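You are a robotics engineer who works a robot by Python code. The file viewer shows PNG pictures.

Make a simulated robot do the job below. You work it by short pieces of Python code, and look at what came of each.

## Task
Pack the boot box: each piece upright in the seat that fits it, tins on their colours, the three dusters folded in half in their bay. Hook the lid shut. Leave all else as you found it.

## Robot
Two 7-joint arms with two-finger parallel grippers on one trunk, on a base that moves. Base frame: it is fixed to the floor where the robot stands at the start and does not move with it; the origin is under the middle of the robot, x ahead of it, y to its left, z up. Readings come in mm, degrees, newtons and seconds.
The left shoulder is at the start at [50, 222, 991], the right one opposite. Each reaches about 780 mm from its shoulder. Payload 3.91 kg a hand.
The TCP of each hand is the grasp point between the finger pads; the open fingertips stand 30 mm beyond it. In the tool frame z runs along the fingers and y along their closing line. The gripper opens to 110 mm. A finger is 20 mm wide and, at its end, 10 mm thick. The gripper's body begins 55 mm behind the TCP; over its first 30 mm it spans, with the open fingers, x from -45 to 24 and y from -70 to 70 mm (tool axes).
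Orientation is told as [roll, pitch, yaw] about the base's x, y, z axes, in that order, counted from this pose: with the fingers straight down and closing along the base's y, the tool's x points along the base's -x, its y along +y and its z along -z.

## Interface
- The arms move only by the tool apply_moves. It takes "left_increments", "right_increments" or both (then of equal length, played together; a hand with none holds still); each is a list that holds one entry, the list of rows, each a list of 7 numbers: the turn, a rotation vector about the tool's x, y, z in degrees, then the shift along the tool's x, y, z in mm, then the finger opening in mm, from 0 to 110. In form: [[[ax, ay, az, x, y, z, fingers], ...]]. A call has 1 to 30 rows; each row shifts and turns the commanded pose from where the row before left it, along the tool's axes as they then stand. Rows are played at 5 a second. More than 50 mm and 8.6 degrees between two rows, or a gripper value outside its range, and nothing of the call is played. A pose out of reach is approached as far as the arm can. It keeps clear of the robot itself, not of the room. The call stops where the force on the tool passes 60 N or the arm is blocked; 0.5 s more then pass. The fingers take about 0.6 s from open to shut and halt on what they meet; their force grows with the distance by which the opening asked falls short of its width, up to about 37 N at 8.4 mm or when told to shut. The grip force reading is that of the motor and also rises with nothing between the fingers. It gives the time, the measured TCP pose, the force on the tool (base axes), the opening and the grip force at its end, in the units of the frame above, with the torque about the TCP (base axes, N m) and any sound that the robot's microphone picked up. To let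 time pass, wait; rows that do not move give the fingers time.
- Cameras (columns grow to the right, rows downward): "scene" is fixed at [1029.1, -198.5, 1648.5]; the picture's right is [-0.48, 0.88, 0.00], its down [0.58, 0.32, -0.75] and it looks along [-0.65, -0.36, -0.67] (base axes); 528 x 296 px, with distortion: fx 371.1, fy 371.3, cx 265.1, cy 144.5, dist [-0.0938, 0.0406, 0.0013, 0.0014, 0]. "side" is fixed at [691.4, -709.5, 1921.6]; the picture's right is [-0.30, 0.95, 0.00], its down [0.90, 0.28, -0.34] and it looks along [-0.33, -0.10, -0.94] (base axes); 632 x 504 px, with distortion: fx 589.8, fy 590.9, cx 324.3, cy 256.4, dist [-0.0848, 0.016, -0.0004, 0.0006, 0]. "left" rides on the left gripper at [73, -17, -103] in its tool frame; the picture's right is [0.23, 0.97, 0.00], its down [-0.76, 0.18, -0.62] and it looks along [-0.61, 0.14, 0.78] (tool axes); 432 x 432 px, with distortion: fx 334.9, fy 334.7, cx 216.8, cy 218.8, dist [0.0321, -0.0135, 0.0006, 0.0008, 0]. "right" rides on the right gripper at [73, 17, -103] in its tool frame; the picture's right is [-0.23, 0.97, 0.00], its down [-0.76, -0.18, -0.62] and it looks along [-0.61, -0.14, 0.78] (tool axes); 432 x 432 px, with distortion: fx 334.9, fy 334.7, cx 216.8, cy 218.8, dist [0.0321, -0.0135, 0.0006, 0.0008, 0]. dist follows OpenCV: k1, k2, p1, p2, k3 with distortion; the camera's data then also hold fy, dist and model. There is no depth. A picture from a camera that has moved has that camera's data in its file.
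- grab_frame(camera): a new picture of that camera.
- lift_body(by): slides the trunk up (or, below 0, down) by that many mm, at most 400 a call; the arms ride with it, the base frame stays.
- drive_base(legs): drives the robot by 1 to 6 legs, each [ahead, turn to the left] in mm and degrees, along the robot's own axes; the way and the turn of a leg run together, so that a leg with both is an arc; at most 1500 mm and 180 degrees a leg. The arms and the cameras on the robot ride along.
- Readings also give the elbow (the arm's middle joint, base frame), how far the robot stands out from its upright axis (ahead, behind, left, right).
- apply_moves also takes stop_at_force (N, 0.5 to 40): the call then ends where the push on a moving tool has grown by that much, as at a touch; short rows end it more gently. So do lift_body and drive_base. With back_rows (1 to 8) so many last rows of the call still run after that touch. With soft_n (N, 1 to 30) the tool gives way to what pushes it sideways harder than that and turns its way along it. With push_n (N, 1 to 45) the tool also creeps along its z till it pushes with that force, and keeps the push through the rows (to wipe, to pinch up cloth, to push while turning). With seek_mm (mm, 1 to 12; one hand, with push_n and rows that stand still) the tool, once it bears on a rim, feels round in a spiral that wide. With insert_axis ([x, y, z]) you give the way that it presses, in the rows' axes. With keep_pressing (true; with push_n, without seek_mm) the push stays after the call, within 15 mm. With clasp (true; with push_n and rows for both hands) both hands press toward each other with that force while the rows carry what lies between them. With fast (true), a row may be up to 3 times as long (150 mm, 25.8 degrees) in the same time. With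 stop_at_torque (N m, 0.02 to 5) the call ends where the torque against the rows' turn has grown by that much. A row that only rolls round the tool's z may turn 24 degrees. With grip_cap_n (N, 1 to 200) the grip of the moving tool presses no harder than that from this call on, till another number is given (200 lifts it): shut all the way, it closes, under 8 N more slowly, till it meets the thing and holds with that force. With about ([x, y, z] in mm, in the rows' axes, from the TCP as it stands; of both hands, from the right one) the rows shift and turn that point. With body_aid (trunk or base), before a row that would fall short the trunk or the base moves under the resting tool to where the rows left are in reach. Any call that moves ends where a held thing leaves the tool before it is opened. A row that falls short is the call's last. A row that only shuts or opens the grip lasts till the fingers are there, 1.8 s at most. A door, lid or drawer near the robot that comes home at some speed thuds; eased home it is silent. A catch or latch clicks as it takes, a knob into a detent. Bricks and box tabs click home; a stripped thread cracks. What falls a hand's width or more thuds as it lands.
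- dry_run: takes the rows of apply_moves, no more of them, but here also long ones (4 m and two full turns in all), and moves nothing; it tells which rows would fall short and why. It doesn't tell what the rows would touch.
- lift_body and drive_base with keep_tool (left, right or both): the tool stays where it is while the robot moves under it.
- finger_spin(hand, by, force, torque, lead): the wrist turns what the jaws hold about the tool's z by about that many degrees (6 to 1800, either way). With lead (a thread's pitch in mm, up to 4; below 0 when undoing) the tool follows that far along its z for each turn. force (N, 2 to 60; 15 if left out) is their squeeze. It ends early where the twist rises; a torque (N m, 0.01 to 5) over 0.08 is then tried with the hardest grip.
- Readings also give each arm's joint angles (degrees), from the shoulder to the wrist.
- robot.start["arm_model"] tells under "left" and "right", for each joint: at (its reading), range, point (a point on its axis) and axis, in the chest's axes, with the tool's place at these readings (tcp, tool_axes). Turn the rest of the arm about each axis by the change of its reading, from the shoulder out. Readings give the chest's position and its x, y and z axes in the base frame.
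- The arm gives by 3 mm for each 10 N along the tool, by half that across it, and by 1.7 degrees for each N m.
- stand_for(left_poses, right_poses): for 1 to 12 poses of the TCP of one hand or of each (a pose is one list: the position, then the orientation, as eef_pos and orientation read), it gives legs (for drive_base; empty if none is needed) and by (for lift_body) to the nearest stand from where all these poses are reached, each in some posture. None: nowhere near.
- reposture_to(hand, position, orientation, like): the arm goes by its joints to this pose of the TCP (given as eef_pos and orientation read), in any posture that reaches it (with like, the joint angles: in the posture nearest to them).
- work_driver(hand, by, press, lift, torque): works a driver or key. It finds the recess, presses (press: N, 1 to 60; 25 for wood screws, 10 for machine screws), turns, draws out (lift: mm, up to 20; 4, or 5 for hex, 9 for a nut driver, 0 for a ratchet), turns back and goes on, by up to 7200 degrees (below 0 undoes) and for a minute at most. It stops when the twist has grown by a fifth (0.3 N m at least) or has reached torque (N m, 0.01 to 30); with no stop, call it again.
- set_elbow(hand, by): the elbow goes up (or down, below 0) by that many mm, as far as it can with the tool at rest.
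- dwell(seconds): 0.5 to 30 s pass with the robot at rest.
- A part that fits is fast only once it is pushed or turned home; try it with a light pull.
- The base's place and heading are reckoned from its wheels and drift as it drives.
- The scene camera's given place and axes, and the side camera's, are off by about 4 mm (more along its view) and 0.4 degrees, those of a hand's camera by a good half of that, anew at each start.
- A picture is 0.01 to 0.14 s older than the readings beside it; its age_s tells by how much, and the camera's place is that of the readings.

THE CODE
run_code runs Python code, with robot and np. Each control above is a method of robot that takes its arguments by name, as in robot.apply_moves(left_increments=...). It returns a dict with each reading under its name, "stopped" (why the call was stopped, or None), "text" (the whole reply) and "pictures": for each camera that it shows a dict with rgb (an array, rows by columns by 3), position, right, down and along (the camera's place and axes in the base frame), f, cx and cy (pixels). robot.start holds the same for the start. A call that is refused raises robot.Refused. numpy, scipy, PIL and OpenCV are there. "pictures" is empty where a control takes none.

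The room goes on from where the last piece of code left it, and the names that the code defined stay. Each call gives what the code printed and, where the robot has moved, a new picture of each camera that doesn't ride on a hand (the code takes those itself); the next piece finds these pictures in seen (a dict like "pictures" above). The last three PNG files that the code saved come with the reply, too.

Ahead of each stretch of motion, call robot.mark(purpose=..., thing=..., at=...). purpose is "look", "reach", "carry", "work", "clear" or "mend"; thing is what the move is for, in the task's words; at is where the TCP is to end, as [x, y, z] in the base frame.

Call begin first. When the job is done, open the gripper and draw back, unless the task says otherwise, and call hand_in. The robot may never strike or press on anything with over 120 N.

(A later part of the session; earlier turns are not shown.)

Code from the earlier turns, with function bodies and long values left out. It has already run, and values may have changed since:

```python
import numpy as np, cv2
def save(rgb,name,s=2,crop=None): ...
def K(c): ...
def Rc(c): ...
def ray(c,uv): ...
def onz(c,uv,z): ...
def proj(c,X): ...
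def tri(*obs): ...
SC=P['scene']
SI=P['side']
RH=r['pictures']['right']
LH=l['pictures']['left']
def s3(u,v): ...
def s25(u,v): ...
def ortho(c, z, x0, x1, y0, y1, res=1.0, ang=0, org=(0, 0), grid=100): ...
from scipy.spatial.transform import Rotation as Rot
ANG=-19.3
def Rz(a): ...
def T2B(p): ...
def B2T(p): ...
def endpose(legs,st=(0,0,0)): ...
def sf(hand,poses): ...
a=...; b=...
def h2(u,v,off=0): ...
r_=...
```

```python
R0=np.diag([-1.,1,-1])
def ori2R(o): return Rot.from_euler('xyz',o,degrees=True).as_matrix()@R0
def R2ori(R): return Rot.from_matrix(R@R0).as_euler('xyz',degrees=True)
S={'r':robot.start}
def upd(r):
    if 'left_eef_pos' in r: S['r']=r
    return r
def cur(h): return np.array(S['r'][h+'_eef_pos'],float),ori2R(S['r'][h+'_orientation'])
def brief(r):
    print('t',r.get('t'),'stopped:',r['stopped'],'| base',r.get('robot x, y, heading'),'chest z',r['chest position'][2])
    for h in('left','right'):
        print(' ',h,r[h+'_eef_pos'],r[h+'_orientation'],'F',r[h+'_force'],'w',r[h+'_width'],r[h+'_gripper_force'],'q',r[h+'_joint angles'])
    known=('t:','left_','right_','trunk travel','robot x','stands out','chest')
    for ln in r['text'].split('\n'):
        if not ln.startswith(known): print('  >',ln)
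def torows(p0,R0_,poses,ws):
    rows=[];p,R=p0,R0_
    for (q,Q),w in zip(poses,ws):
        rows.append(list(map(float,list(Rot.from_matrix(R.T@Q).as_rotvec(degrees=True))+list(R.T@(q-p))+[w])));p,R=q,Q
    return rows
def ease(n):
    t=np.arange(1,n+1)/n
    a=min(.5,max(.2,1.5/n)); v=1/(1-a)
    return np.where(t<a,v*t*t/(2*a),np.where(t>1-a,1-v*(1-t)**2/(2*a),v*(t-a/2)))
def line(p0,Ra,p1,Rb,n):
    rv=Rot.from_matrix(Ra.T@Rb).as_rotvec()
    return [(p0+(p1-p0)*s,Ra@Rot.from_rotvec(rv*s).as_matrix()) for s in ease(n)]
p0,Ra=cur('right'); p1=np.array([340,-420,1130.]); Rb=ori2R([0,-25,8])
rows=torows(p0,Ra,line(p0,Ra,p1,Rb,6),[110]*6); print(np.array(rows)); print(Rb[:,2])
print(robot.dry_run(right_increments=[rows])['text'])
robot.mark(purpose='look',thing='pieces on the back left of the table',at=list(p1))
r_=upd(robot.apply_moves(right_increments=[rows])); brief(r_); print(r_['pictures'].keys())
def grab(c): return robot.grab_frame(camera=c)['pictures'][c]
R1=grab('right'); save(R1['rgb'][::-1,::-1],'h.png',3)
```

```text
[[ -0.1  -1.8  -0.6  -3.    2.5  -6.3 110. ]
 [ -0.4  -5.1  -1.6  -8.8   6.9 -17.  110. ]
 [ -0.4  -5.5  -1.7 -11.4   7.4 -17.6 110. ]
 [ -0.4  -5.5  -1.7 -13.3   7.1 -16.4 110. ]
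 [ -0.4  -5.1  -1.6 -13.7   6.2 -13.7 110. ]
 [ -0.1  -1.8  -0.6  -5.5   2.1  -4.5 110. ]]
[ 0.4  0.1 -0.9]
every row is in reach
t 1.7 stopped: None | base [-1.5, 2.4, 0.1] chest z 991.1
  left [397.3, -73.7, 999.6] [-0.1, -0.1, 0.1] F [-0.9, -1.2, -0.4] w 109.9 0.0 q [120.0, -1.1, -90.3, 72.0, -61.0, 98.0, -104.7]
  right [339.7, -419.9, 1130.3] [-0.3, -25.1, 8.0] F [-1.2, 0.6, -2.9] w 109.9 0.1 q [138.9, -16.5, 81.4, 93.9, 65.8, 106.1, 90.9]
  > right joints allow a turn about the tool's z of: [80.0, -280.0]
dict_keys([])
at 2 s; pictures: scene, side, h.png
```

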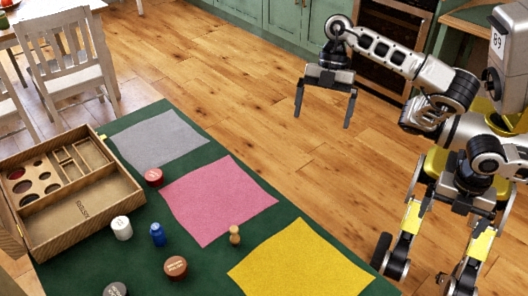

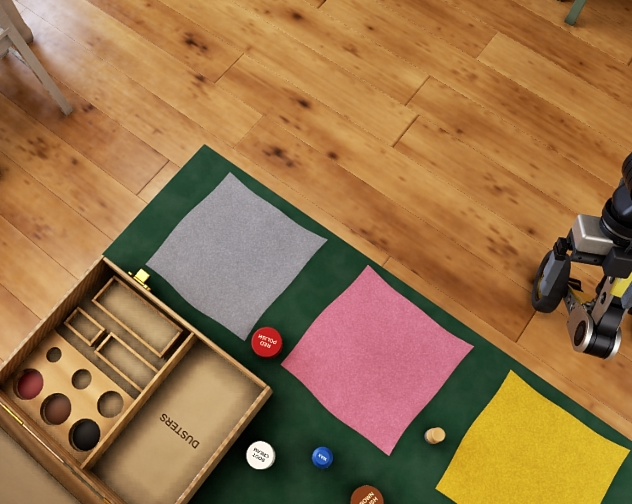

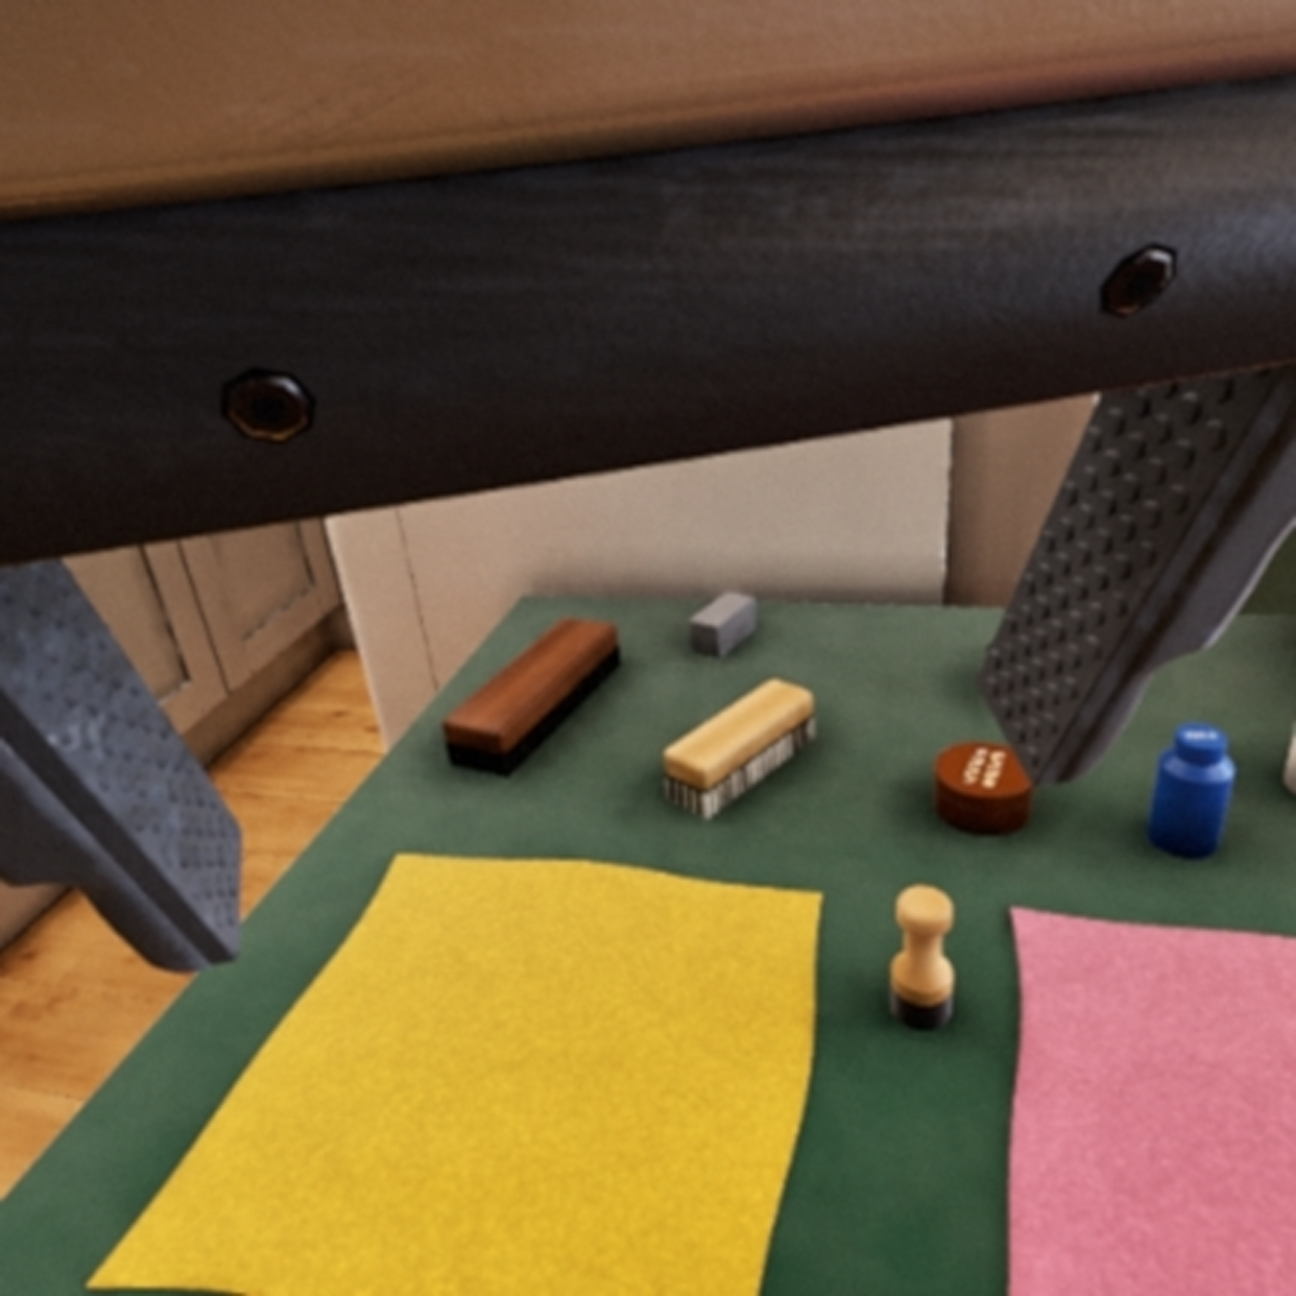

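```python
def f3(u,v,s=3): return (431-((u+.5)/s-.5),431-((v+.5)/s-.5))
ZT=797
for k,uv in {'big_bl':(449,763),'big_br':(508,774),'big_fr':(621,660),'med_bl':(666,803),'med_br':(709,820),'med_fr':(817,735),'blk_bl':(692,651),'blk_br':(720,657),'blk_fr':(756,626),'tabcorner':(522,596),'ycorner':(396,854),'yc2':(822,892)}.items():
    print(k,B2T(onz(R1,f3(*uv),ZT)))
def height(c,uvb,uvt,z=ZT):
    b=onz(c,uvb,z);o,d=ray(c,uvt);t=((b-o)[:2]@d[:2])/(d[:2]@d[:2]);return (o+t*d)[2]-z
print('h big',height(R1,f3(508,774),f3(503,733)),'med',height(R1,f3(709,820),f3(706,766)),'blk',height(R1,f3(720,657),f3(719,627)))
print('wax',tri((R1,f3(1201,736)),(SI,s25(806,1141)),(SC,s3(466,679))),'daub',tri((R1,f3(924,900)),(SI,s25(1094,1086)),(SC,s3(702,686))),'brown',tri((R1,f3(984,766)),(SI,s25(918,1255)),(SC,s3(525,797))))
# average several frames to reduce grain
def avg(c,n=8):
    fs=[grab(c) for i in range(n)];o=dict(fs[-1]);o['rgb']=np.mean([f['rgb'] for f in fs],0).round().astype('u1');return o
SI=avg('side');SC=avg('scene')
save(ortho(SI,817,780,1220,-1080,-580,.4,ANG,grid=50),'a.png',1)
save(ortho(SI,860,780,1220,-1080,-580,.4,ANG,grid=50),'b.png',1)
save(SC['rgb'],'c.png',8,(0,110,180,296))
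```

```text
big_bl [895.8  12.3 797. ]
big_br [888.3 -37.  797. ]
big_fr [1060.6  -70.1  797. ]
med_bl [ 870.7 -156.7  797. ]
med_br [ 857.  -188.5  797. ]
med_fr [ 964.6 -244.8  797. ]
blk_bl [1082.  -126.8  797. ]
blk_br [1073.7 -152.6  797. ]
blk_fr [1133.  -172.9  797. ]
tabcorner [1179.6   66.3  797. ]
ycorner [794.5   1.8 797. ]
yc2 [ 801.4 -265.9  797. ]
h big 33.85194020550432 med 41.43064739420345 blk 27.914736317254324
wax (array([ 672.3, -719.8,  869.8]), [5.0, 1.3, 4.3]) daub (array([ 578.3, -539.9,  865.4]), [3.1, 0.7, 2.9]) brown (array([ 721.6, -623.4,  831.1]), [4.0, 1.0, 3.2])
at 2 s; pictures: a.png, b.png, c.png
```

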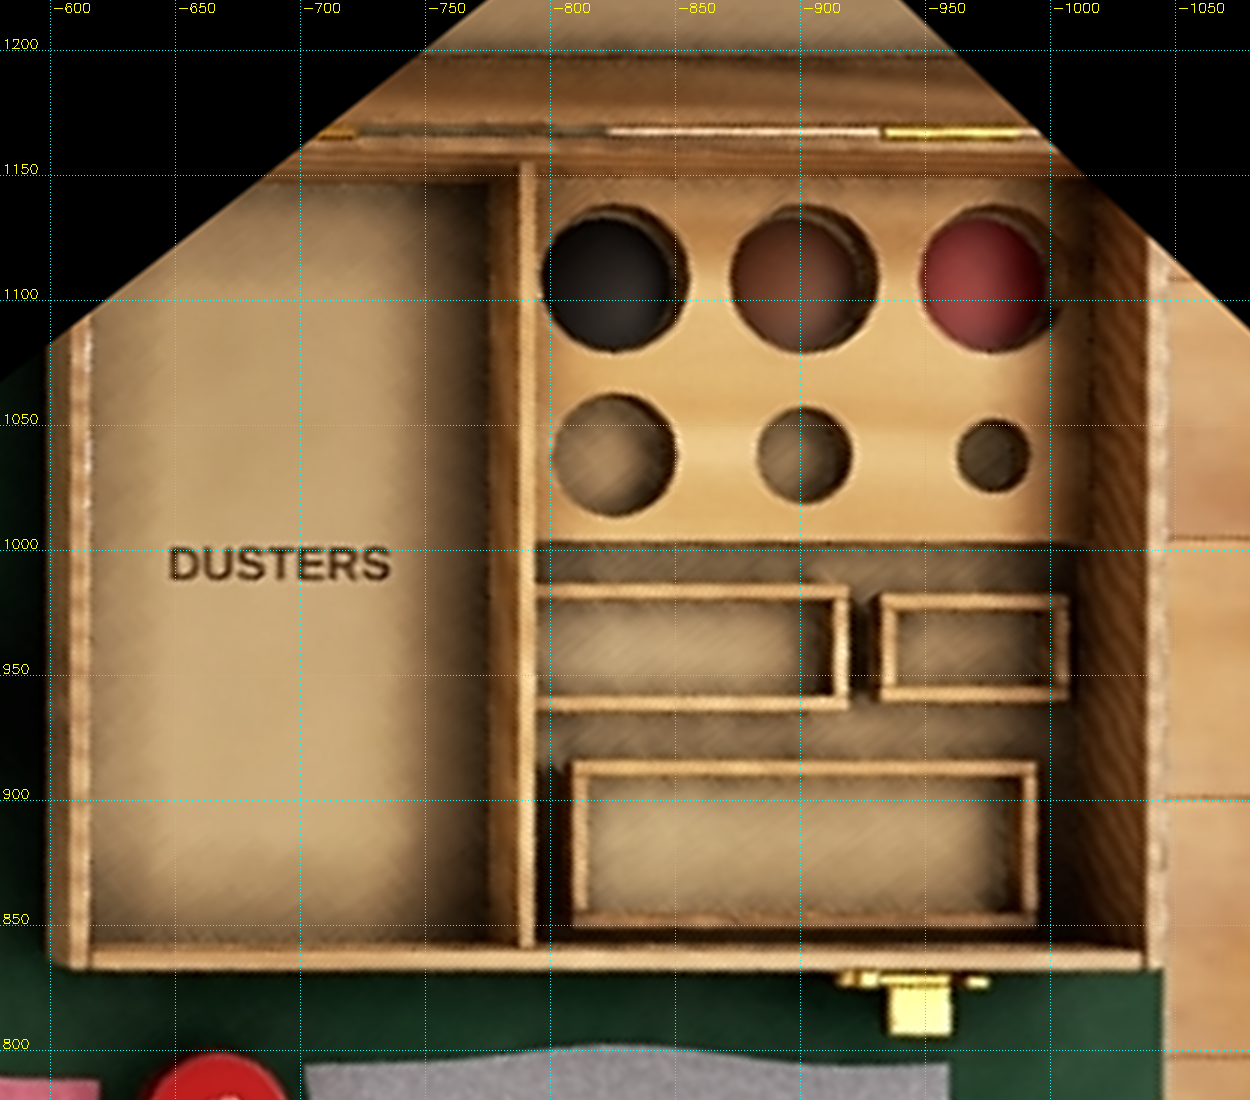

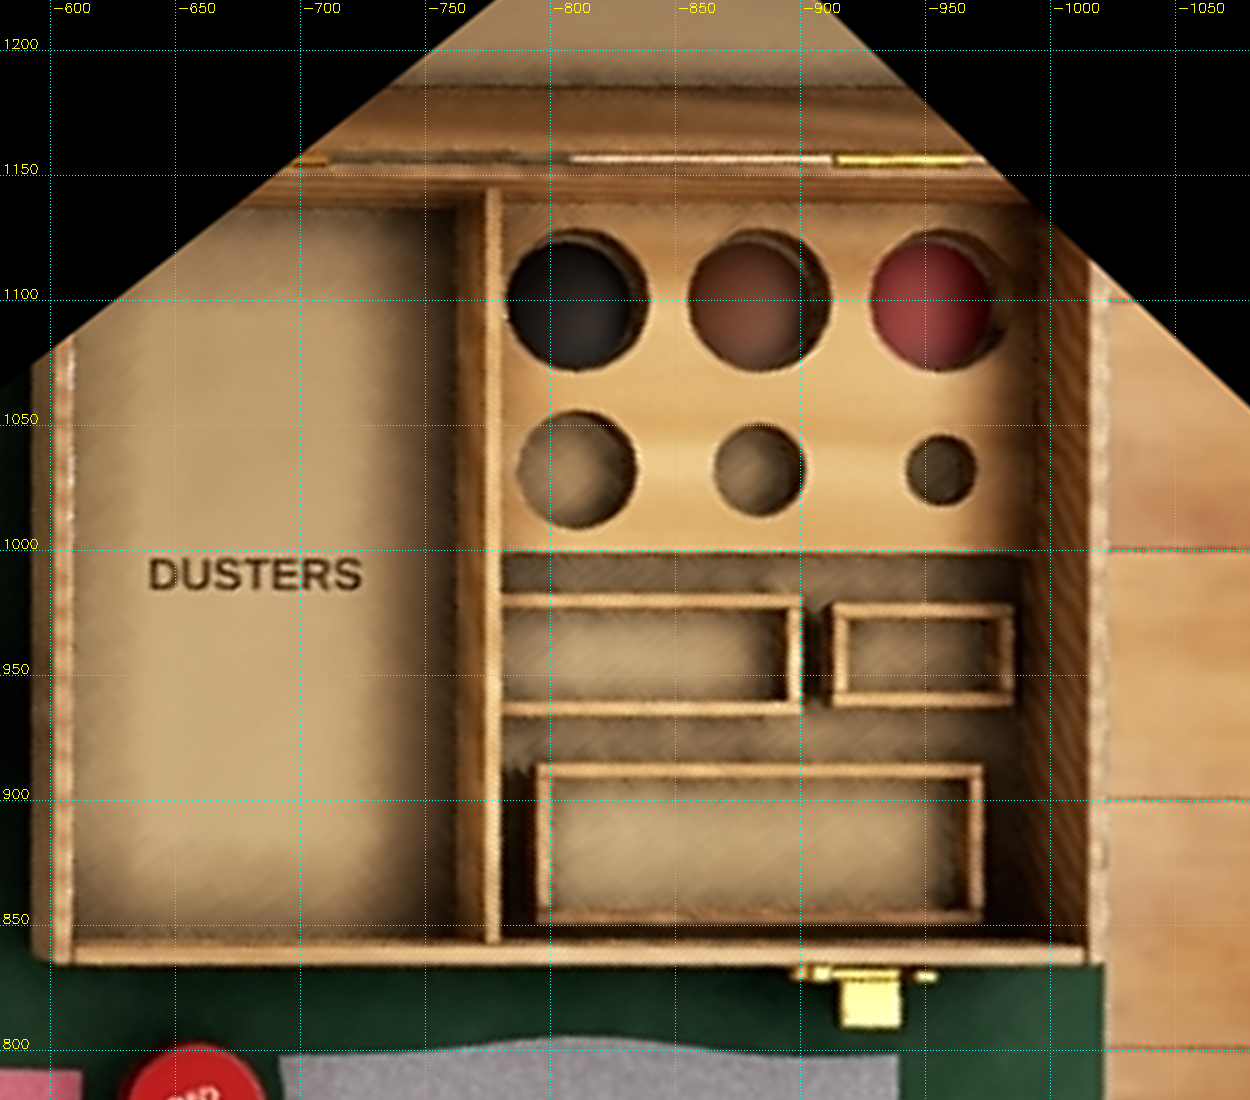

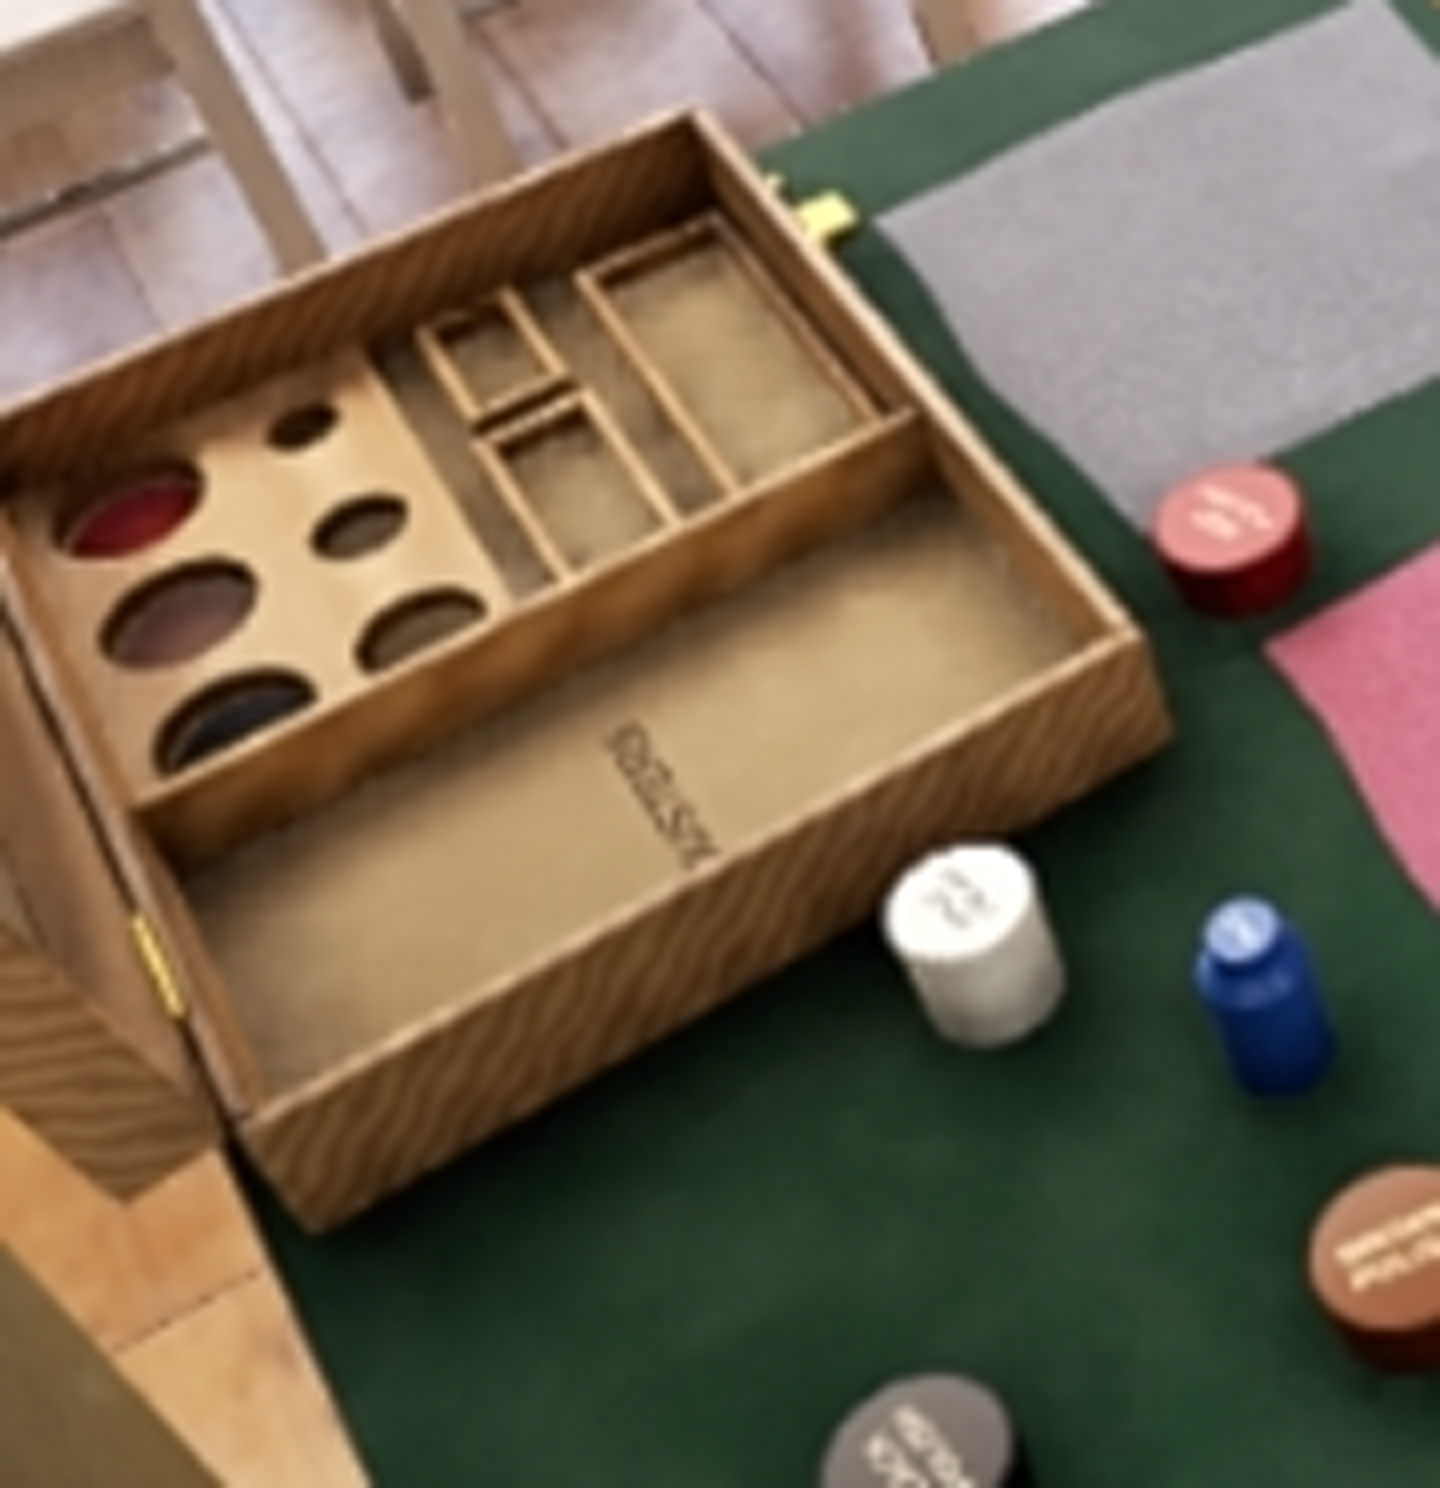

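```python
def onplane(c,uv,n,d0):  # table-frame plane n.p=d0
    o,d=ray(c,uv);o=B2T(o);d=B2T(d);n=np.array(n,float);return o+d*(d0-n@o)/(n@d)
def c8(u,v): return ((u+.5)/8-.5,(v+.5)/8-.5+110)
print('bottom corners',B2T(onz(SC,c8(315,1237),ZT)),B2T(onz(SC,c8(1175,735),ZT)))
for k,uv in {'lidtopback':(128,1205),'hinge':(222,1150),'topedge':(0,1105),'rim':(0,920),'boxtop_back':(238,1128),'boxtop_front':(1140,632)}.items(): print(k,onplane(SC,c8(*uv),[0,1,0],-602))
AM=robot.start['arm_model']
def fk(h,q,jac=False):
    m=AM[h];R=np.eye(3);t=np.zeros(3);ax=[];pt=[]
    for i in range(7):
        a=np.array(m['axis'][i]);a=a/np.linalg.norm(a);p=np.array(m['point'][i])
        ax.append(R@a);pt.append(R@p+t)
        Ri=Rot.from_rotvec(a*np.radians(q[i]-m['at'][i])).as_matrix()
        t=R@(p-Ri@p)+t;R=R@Ri
    P_=R@np.array(m['tcp'])+t;RR=R@np.array(m['tool_axes']).T
    if jac: return P_,RR,np.array(ax),np.array(pt)
    return P_,RR
pp,RR=fk('right',S['r']['right_joint angles']);print(pp+S['r']['chest position'],R2ori(RR))
def ik(h,p,R,q0,it=80,marg=4):
    rg=np.array(AM[h]['range']);q=np.array(q0,float);mid=rg.mean(1)
    for k in range(it):
        P_,RR,ax,pt=fk(h,q,True)
        e=np.r_[(p-P_)/300,Rot.from_matrix(R@RR.T).as_rotvec()]
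        if np.linalg.norm(e)<1e-3: break
        J=np.vstack([np.cross(ax,P_-pt).T/300,ax.T])
        act=np.ones(7)
        for _ in range(3):
            Jw=J*act; dq=Jw.T@np.linalg.solve(Jw@Jw.T+2e-3*np.eye(6),e)
            bad=((q>=rg[:,1]-marg)&(dq>0))|((q<=rg[:,0]+marg)&(dq<0))
            if not bad.any(): break
            act[bad]=0
        dq*=min(1,.3/ (np.abs(dq).max()+1e-9))
        q=np.clip(q+np.degrees(dq),rg[:,0]+marg,rg[:,1]-marg)
    return q,np.linalg.norm(e[:3])*300,np.degrees(np.linalg.norm(e[3:]))
print(fk('left',[0]*7,True)[3],fk('left',[0]*7)[0])
save(R1['rgb'][::-1,::-1],'h.png',8,(135,185,290,285))
```

```text
bottom corners [1150.2 -603.8  797. ] [ 830.8 -603.8  797. ]
lidtopback [1184.1 -602.   855.4]
hinge [1155.3 -602.   856.2]
topedge [1192.4 -602.   918.8]
rim [1163.2 -602.   982.4]
boxtop_back [1148.2 -602.   861.2]
boxtop_front [ 831.5 -602.   856.4]
[ 339.8 -419.6 1130. ] [ -0.2 -25.    8. ]
[[  50.   157.8    0. ]
 [  50.   222.2    0. ]
 [  50.   222.3  -89.3]
 [  70.   222.3 -297.6]
 [  50.1  222.3 -389.8]
 [  50.1  222.3 -585.6]
 [  50.   222.3 -640.6]] [  50.1  222.4 -775.6]
at 2 s; pictures: h.png
```

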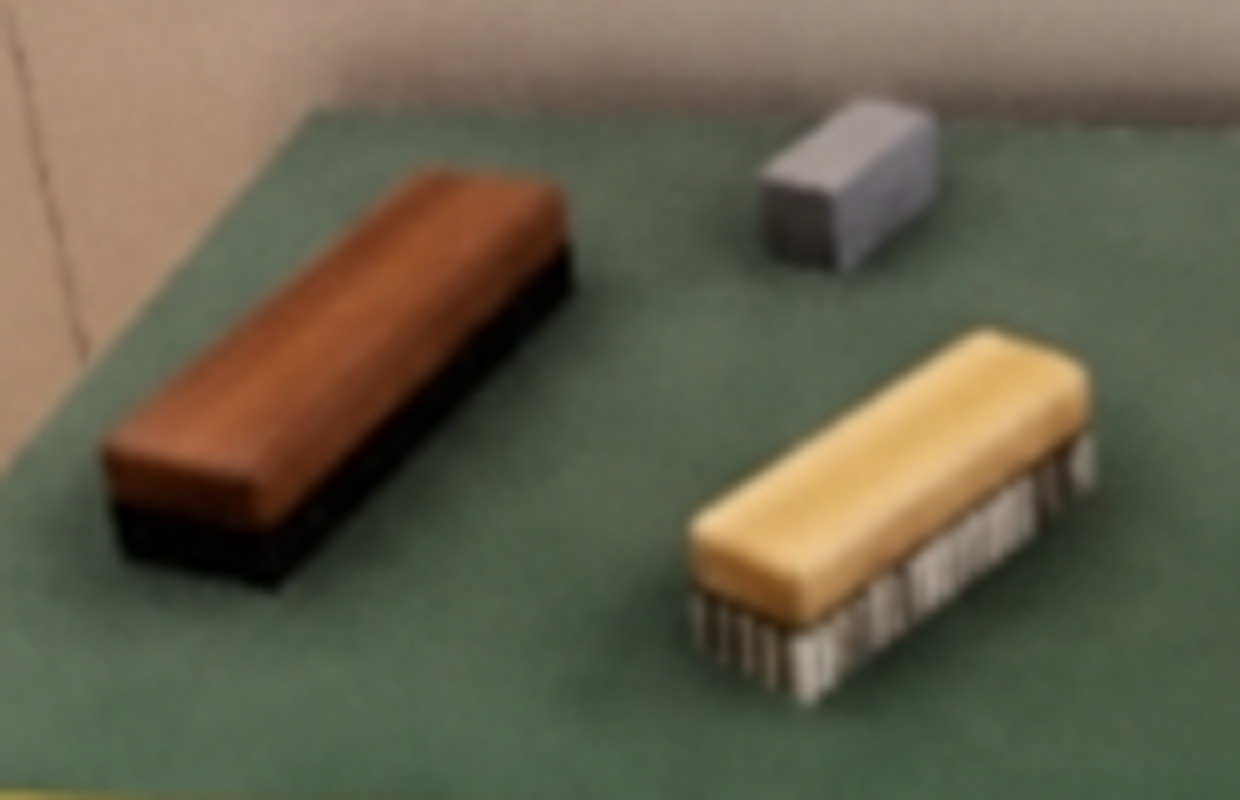

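```python
def toolcam(c,h,pose=None):
    p,R=pose if pose is not None else cur(h)
    o=dict(c);o['position']=R.T@(np.array(c['position'])-p)
    for k in('right','down','along'):o[k]=R.T@np.array(c[k])
    return o
def planeview(c,org,ea,eb,a0,a1,b0,b1,res,grid=10,gain=1):
    A,B=np.meshgrid(np.arange(a0,a1,res),np.arange(b0,b1,res))
    W=np.array(org)+A[...,None]*np.array(ea)+B[...,None]*np.array(eb)
    C=(W.reshape(-1,3)-np.array(c['position']))@Rc(c).T
    x=C[:,0]/C[:,2];y=C[:,1]/C[:,2];r2=x*x+y*y
    k1,k2,p1,p2,k3=c['dist'];f=1+k1*r2+k2*r2*r2
    u=c['f']*(x*f+2*p1*x*y+p2*(r2+2*x*x))+c['cx'];v=c['fy']*(y*f+p1*(r2+2*y*y)+2*p2*x*y)+c['cy']
    u[(C[:,2]<1)|(r2>1.5)]=-99
    im=cv2.remap(np.clip(np.asarray(c['rgb'])*float(gain),0,255).astype('u1'),u.reshape(A.shape).astype('f4'),v.reshape(A.shape).astype('f4'),cv2.INTER_CUBIC).copy()
    if grid:
        for g in np.arange(np.ceil(a0/grid)*grid,a1,grid):
            j=int(round((g-a0)/res))
            if j<im.shape[1]: im[::4,j]=(0,255,255);cv2.putText(im,str(int(g)),(j+2,12),0,.4,(255,0,0),1)
        for g in np.arange(np.ceil(b0/grid)*grid,b1,grid):
            i=int(round((g-b0)/res))
            if i<im.shape[0]: im[i,::4]=(0,255,255);cv2.putText(im,str(int(g)),(2,i-2),0,.4,(255,0,0),1)
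    return im
RT=toolcam(RH,'right',(np.array(robot.start['right_eef_pos']),ori2R(robot.start['right_orientation'])));print({k:np.round(RT[k],3).tolist() for k in('position','right','down','along')})
save(planeview(RT,[10,0,0],[0,1,0],[0,0,1],-90,90,-50,50,.125,gain=1.5),'a.png',1)
save(np.hstack([planeview(RT,[0,-55,0],[1,0,0],[0,0,1],-40,40,-50,50,.125,gain=2),planeview(RT,[0,55,0],[1,0,0],[0,0,1],-40,40,-50,50,.125,gain=1.5)]),'b.png',1)
save(SC['rgb'],'c.png',10,(280,5,390,140))
```

```text
{'position': [73.789, 17.129, -103.629], 'right': [-0.229, 0.973, 0.001], 'down': [-0.76, -0.179, -0.625], 'along': [-0.608, -0.144, 0.781]}
at 2 s; pictures: a.png, b.png, c.png
```

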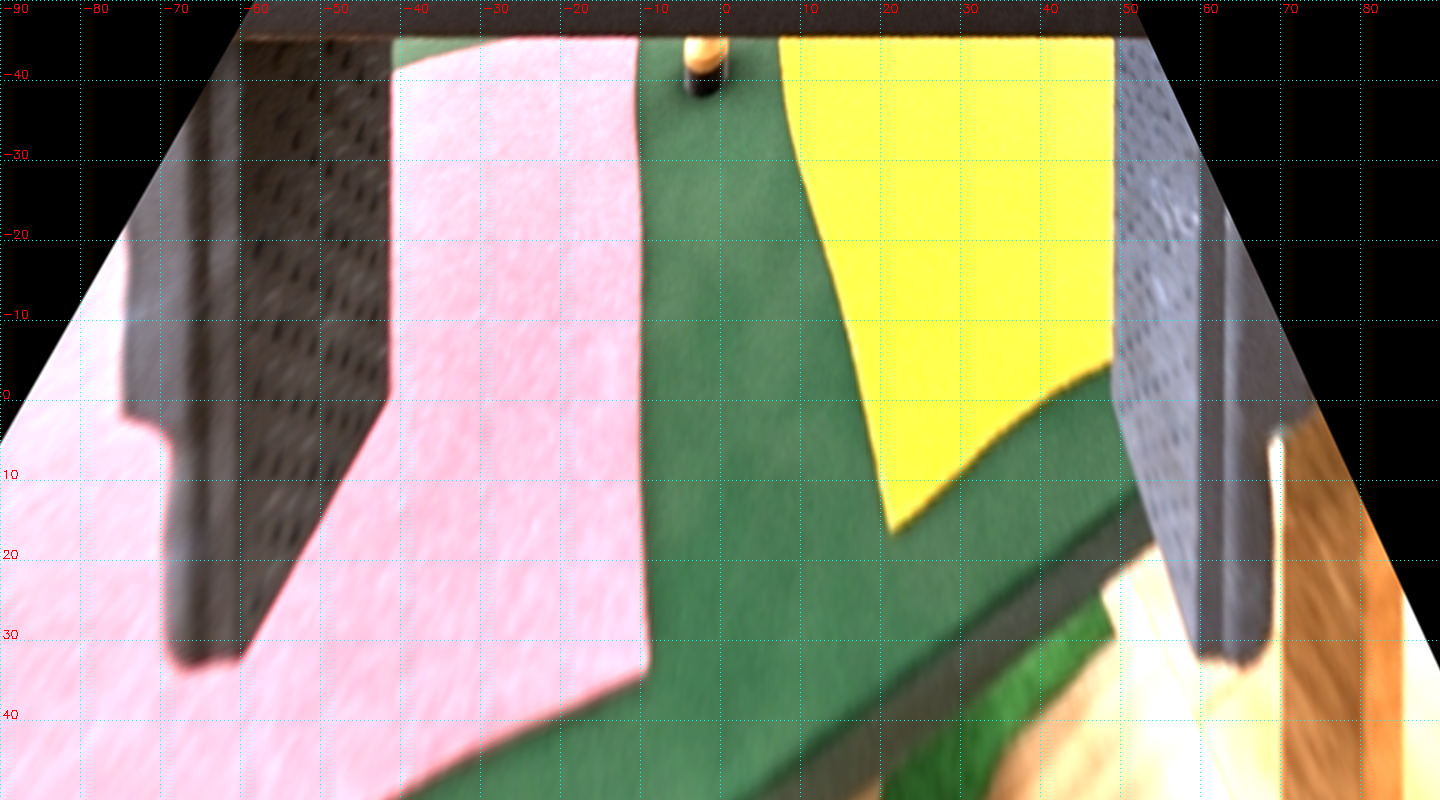

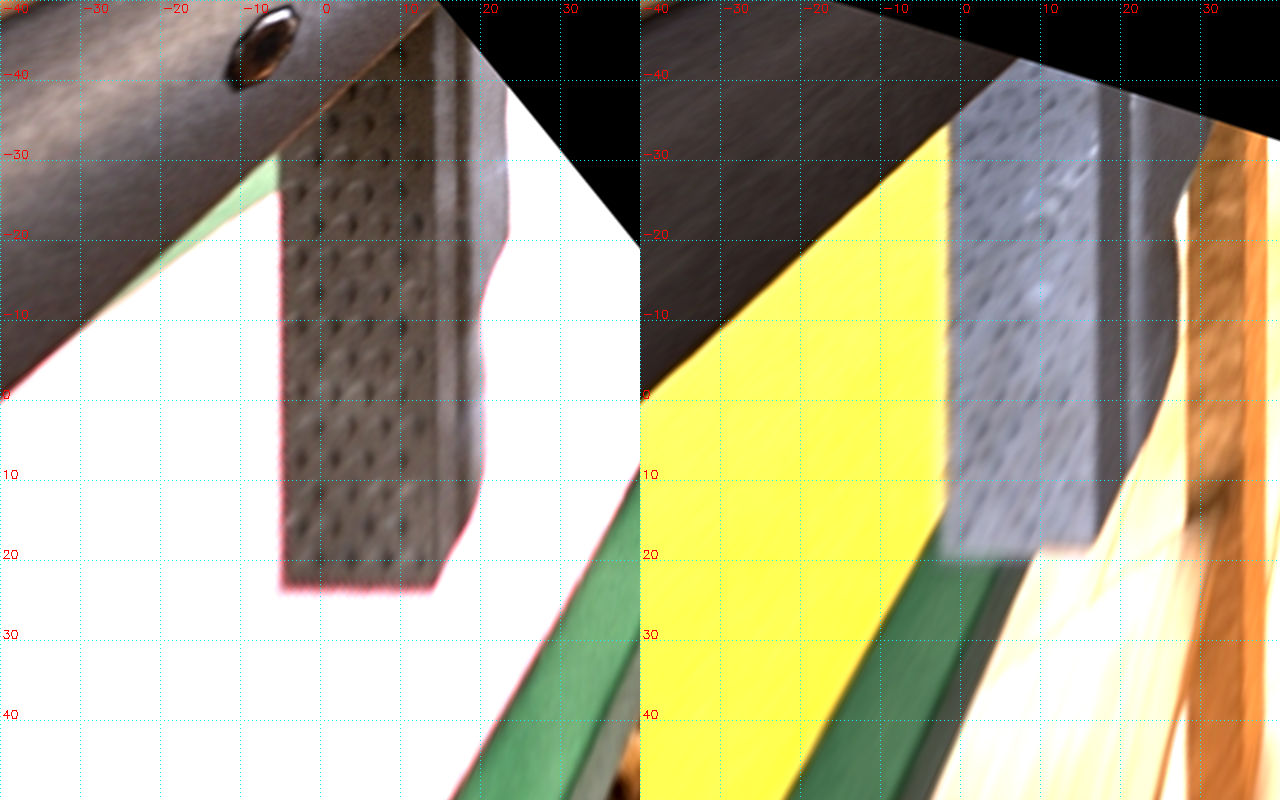

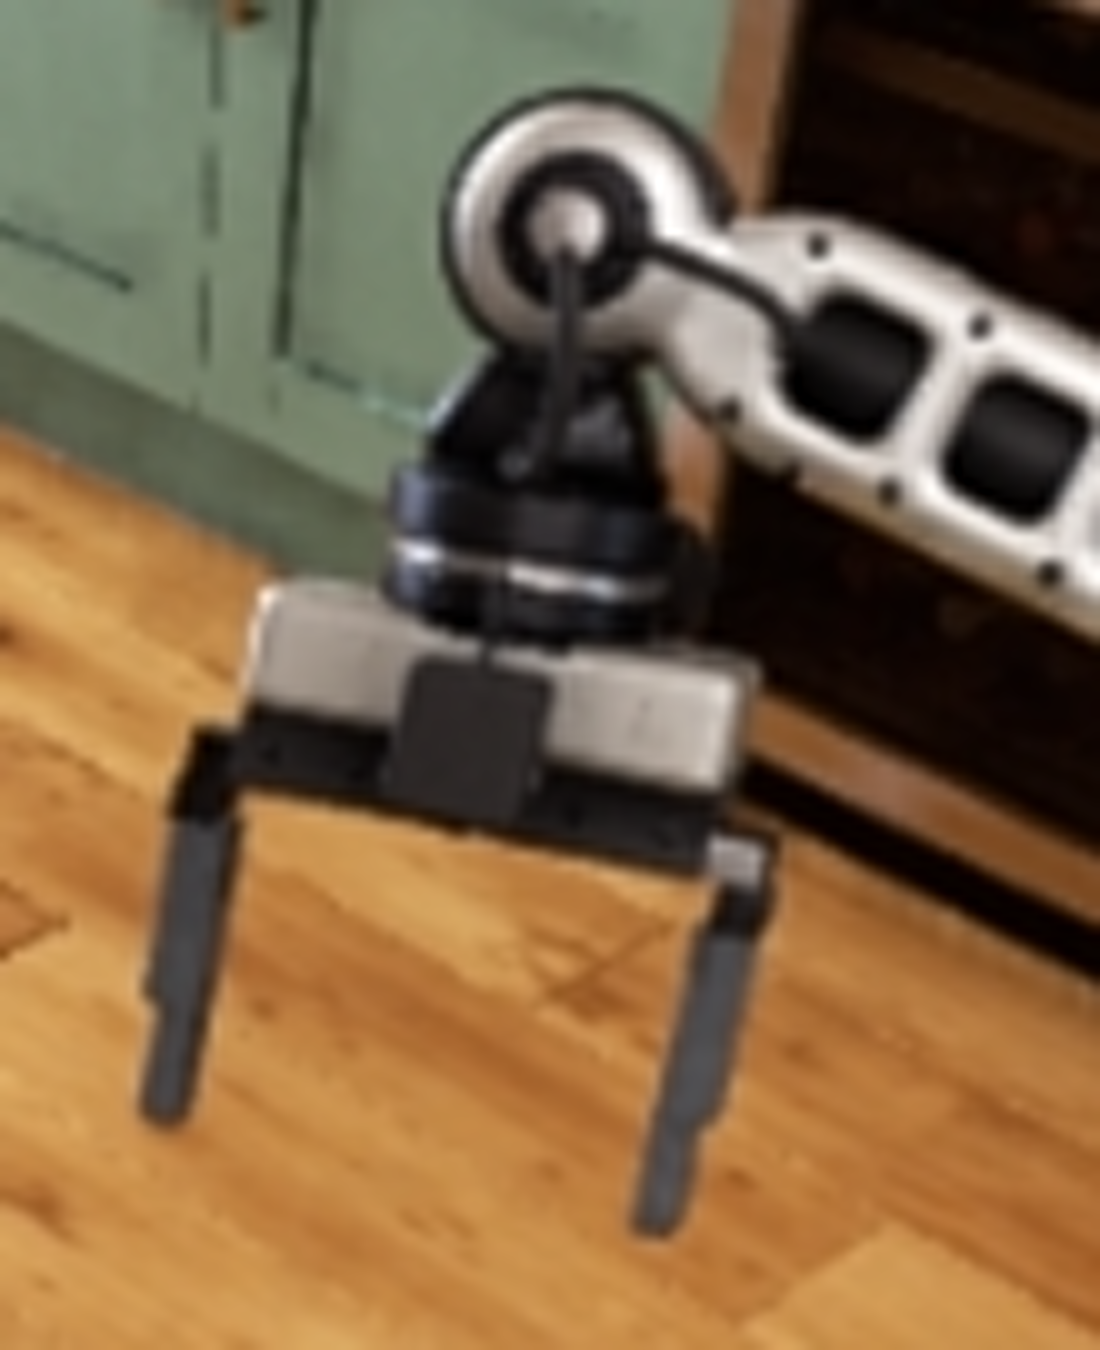

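```python
def toolR(psi,tilt):  # table frame; fingers lean toward heading psi; camera on the upper/outer side
    s,c=np.sin(np.radians(tilt)),np.cos(np.radians(tilt));cp,sp=np.cos(np.radians(psi)),np.sin(np.radians(psi))
    z=np.array([s*cp,s*sp,-c]);x=np.array([c*cp,c*sp,s]);return np.column_stack([x,np.cross(z,x),z])
def test(h,base,p,R,q0,zc=991):
    Rb=Rz(base[2]);q,ep,er=ik(h,Rb.T@(np.array(p,float)-[base[0],base[1],zc]),Rb.T@R,q0,it=200)
    pt=fk(h,q,True)[3];el=Rb@pt[3]+[base[0],base[1],zc]
    return q,round(ep,1),round(er,1),el,round(np.linalg.norm(pt[5]-pt[1]))
q=S['r']['right_joint angles']
for nm,sv,tip,psi,t in [('hov',-80,(1000,-150,950),-19,30),('blk',-80,(1107,-150,815),-19,30),('blkseat',-600,(961,-970,826),-90,30),('big',-330,(977,-30,820),-11,30),('bigseat',-520,(882,-901,828),-90,30),('med',-520,(918,-200,824),-27,30),('medseat',-520,(961,-852,830),-90,30),
  ('black',-520,(1035,-380,816),10,35),('blackseat',-830,(1108,-826,826),40,35),('redseat',-830,(1108,-977,826),-40,35),('red',-830,(770,-660,816),20,35),('brown',-830,(885,-342,816),45,35),('brownseat',-830,(1108,-902,826),0,35),('daub',-830,(722,-315,850),60,30),('daubseat',-830,(1038,-977,860),-20,30)]:
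    R=toolR(psi,t);o=test('right',(230,sv-50,90),np.array(tip)-30*R[:,2],R,q);q=o[0];print(nm,*o)
p,R=cur('right')
for y in(55,60,65,70): print(y,(proj(SC,[p+R@[0,y,30],p+R@[0,-y,30]])-[280,5]+.5)*10)
```

```text
hov [159.6  35.   73.8  81.6  35.2  42.7  -8.8] 0.0 0.0 [ 638.6   -4.1 1211.1] 470
blk [154.2  67.1  80.2  47.6  36.   41.8   1.7] 0.0 0.0 [ 734.   -40.5 1080.3] 552
blkseat [121.2 107.2  17.7  33.9 108.4  84.3  48.3] 0.1 0.0 [ 734.8 -690.   958.9] 572
big [113.7  26.8 115.2  60.5  35.2  45.9  33.8] 0.2 0.0 [ 602.5  -90.7 1086.5] 526
bigseat [166.   85.5  15.   67.7  72.8  63.4  26.3] 0.1 0.0 [ 749.3 -534.4 1013.1] 509
med [109.9  17.4 113.   62.2  33.1  55.9  56.4] 0.0 0.0 [ 558.9 -255.5 1078.4] 522
medseat [146.4  93.9  17.6  45.4  82.9  77.4  44.7] 0.1 0.0 [ 748.7 -550.4  979.8] 556
black [155.9  45.9 110.6  80.3  18.   15.4  -8.8] 0.0 0.0 [ 678.8 -434.3 1165. ] 474
blackseat [166.   72.6  65.3  39.5  73.3  61.4 -73.4] 0.0 0.0 [ 741.7 -820.8 1062.4] 565
redseat [126.2  75.2  74.5  40.6  58.8  50.3  18.3] 0.0 0.0 [ 744.9 -787.  1029.1] 563
red [166.   15.9 123.8 140.   17.3 -15.5  -4.7] 1.5 0.2 [ 549.7 -751.  1261.6] 238
brown [121.6  25.6 141.6  60.4  32.9  27.5 -14.5] 0.2 0.0 [ 591.9 -597.6 1115.4] 526
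brownseat [166.   63.6  72.8  56.6  54.1  35.9 -37. ] 0.0 0.0 [ 727.2 -807.8 1104.4] 535
daub [128.7   2.3 138.1  80.2  52.2  33.8 -31.3] 0.2 0.0 [ 477.4 -589.  1165. ] 474
daubseat [160.3  55.2  64.6  71.7  55.8  40.9 -24.5] 0.1 0.0 [ 707.  -785.7 1139.7] 498
55 [[ 637.8 1207.1]
 [ 190.8 1103.5]]
60 [[ 658.7 1212. ]
 [ 171.1 1099. ]]
65 [[ 679.6 1216.9]
 [ 151.4 1094.4]]
70 [[ 700.7 1221.8]
 [ 131.8 1089.9]]
at 2 s; pictures: none, as the robot has not moved
```

```python
LT=toolcam(LH,'left',(np.array(robot.start['left_eef_pos']),ori2R(robot.start['left_orientation'])));print({k:np.round(LT[k],3).tolist() for k in('position','right','down','along')})
RT1=toolcam(R1,'right');print({k:np.round(RT1[k],3).tolist() for k in('position','right','down','along')})
save(planeview(LT,[10,0,0],[0,1,0],[0,0,1],-90,90,-50,50,.125,gain=1.5),'a.png',1)
def overlay(c,polys,s=4,crop=(0,0,432,432),gain=1,col=(255,0,0)):
    im=cv2.resize(np.clip(np.asarray(c['rgb'])*float(gain),0,255).astype('u1')[crop[1]:crop[3],crop[0]:crop[2]],None,fx=s,fy=s,interpolation=cv2.INTER_CUBIC)
    for pl in polys:
        uv=(proj(c,pl)-crop[:2]+.5)*s-.5
        cv2.polylines(im,[(uv*16).round().astype('i4')],False,col,1,cv2.LINE_AA,4)
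    return im
def fing(w): return [[[10,s*w/2,-30],[10,s*w/2,30],[-10,s*w/2,30],[-10,s*w/2,-30]] for s in(1,-1)]+[[[10,s*w/2,30],[10,s*(w/2+10),30],[10,s*(w/2+10),0]] for s in(1,-1)]
RT1['rgb']=avg('right')['rgb'];LT['rgb']=avg('left')['rgb']
save(overlay(RT1,fing(110),4,(0,80,432,320),1.5),'b.png',1);save(overlay(LT,fing(110),4,(0,80,432,320),2),'c.png',1)
```

```text
{'position': [73.151, -17.251, -102.398], 'right': [0.226, 0.974, 0.001], 'down': [-0.761, 0.177, -0.624], 'along': [-0.608, 0.14, 0.782]}
{'position': [73.31, 17.095, -103.891], 'right': [-0.229, 0.973, 0.001], 'down': [-0.761, -0.178, -0.624], 'along': [-0.607, -0.144, 0.782]}
at 2 s; pictures: a.png, b.png, c.png
```

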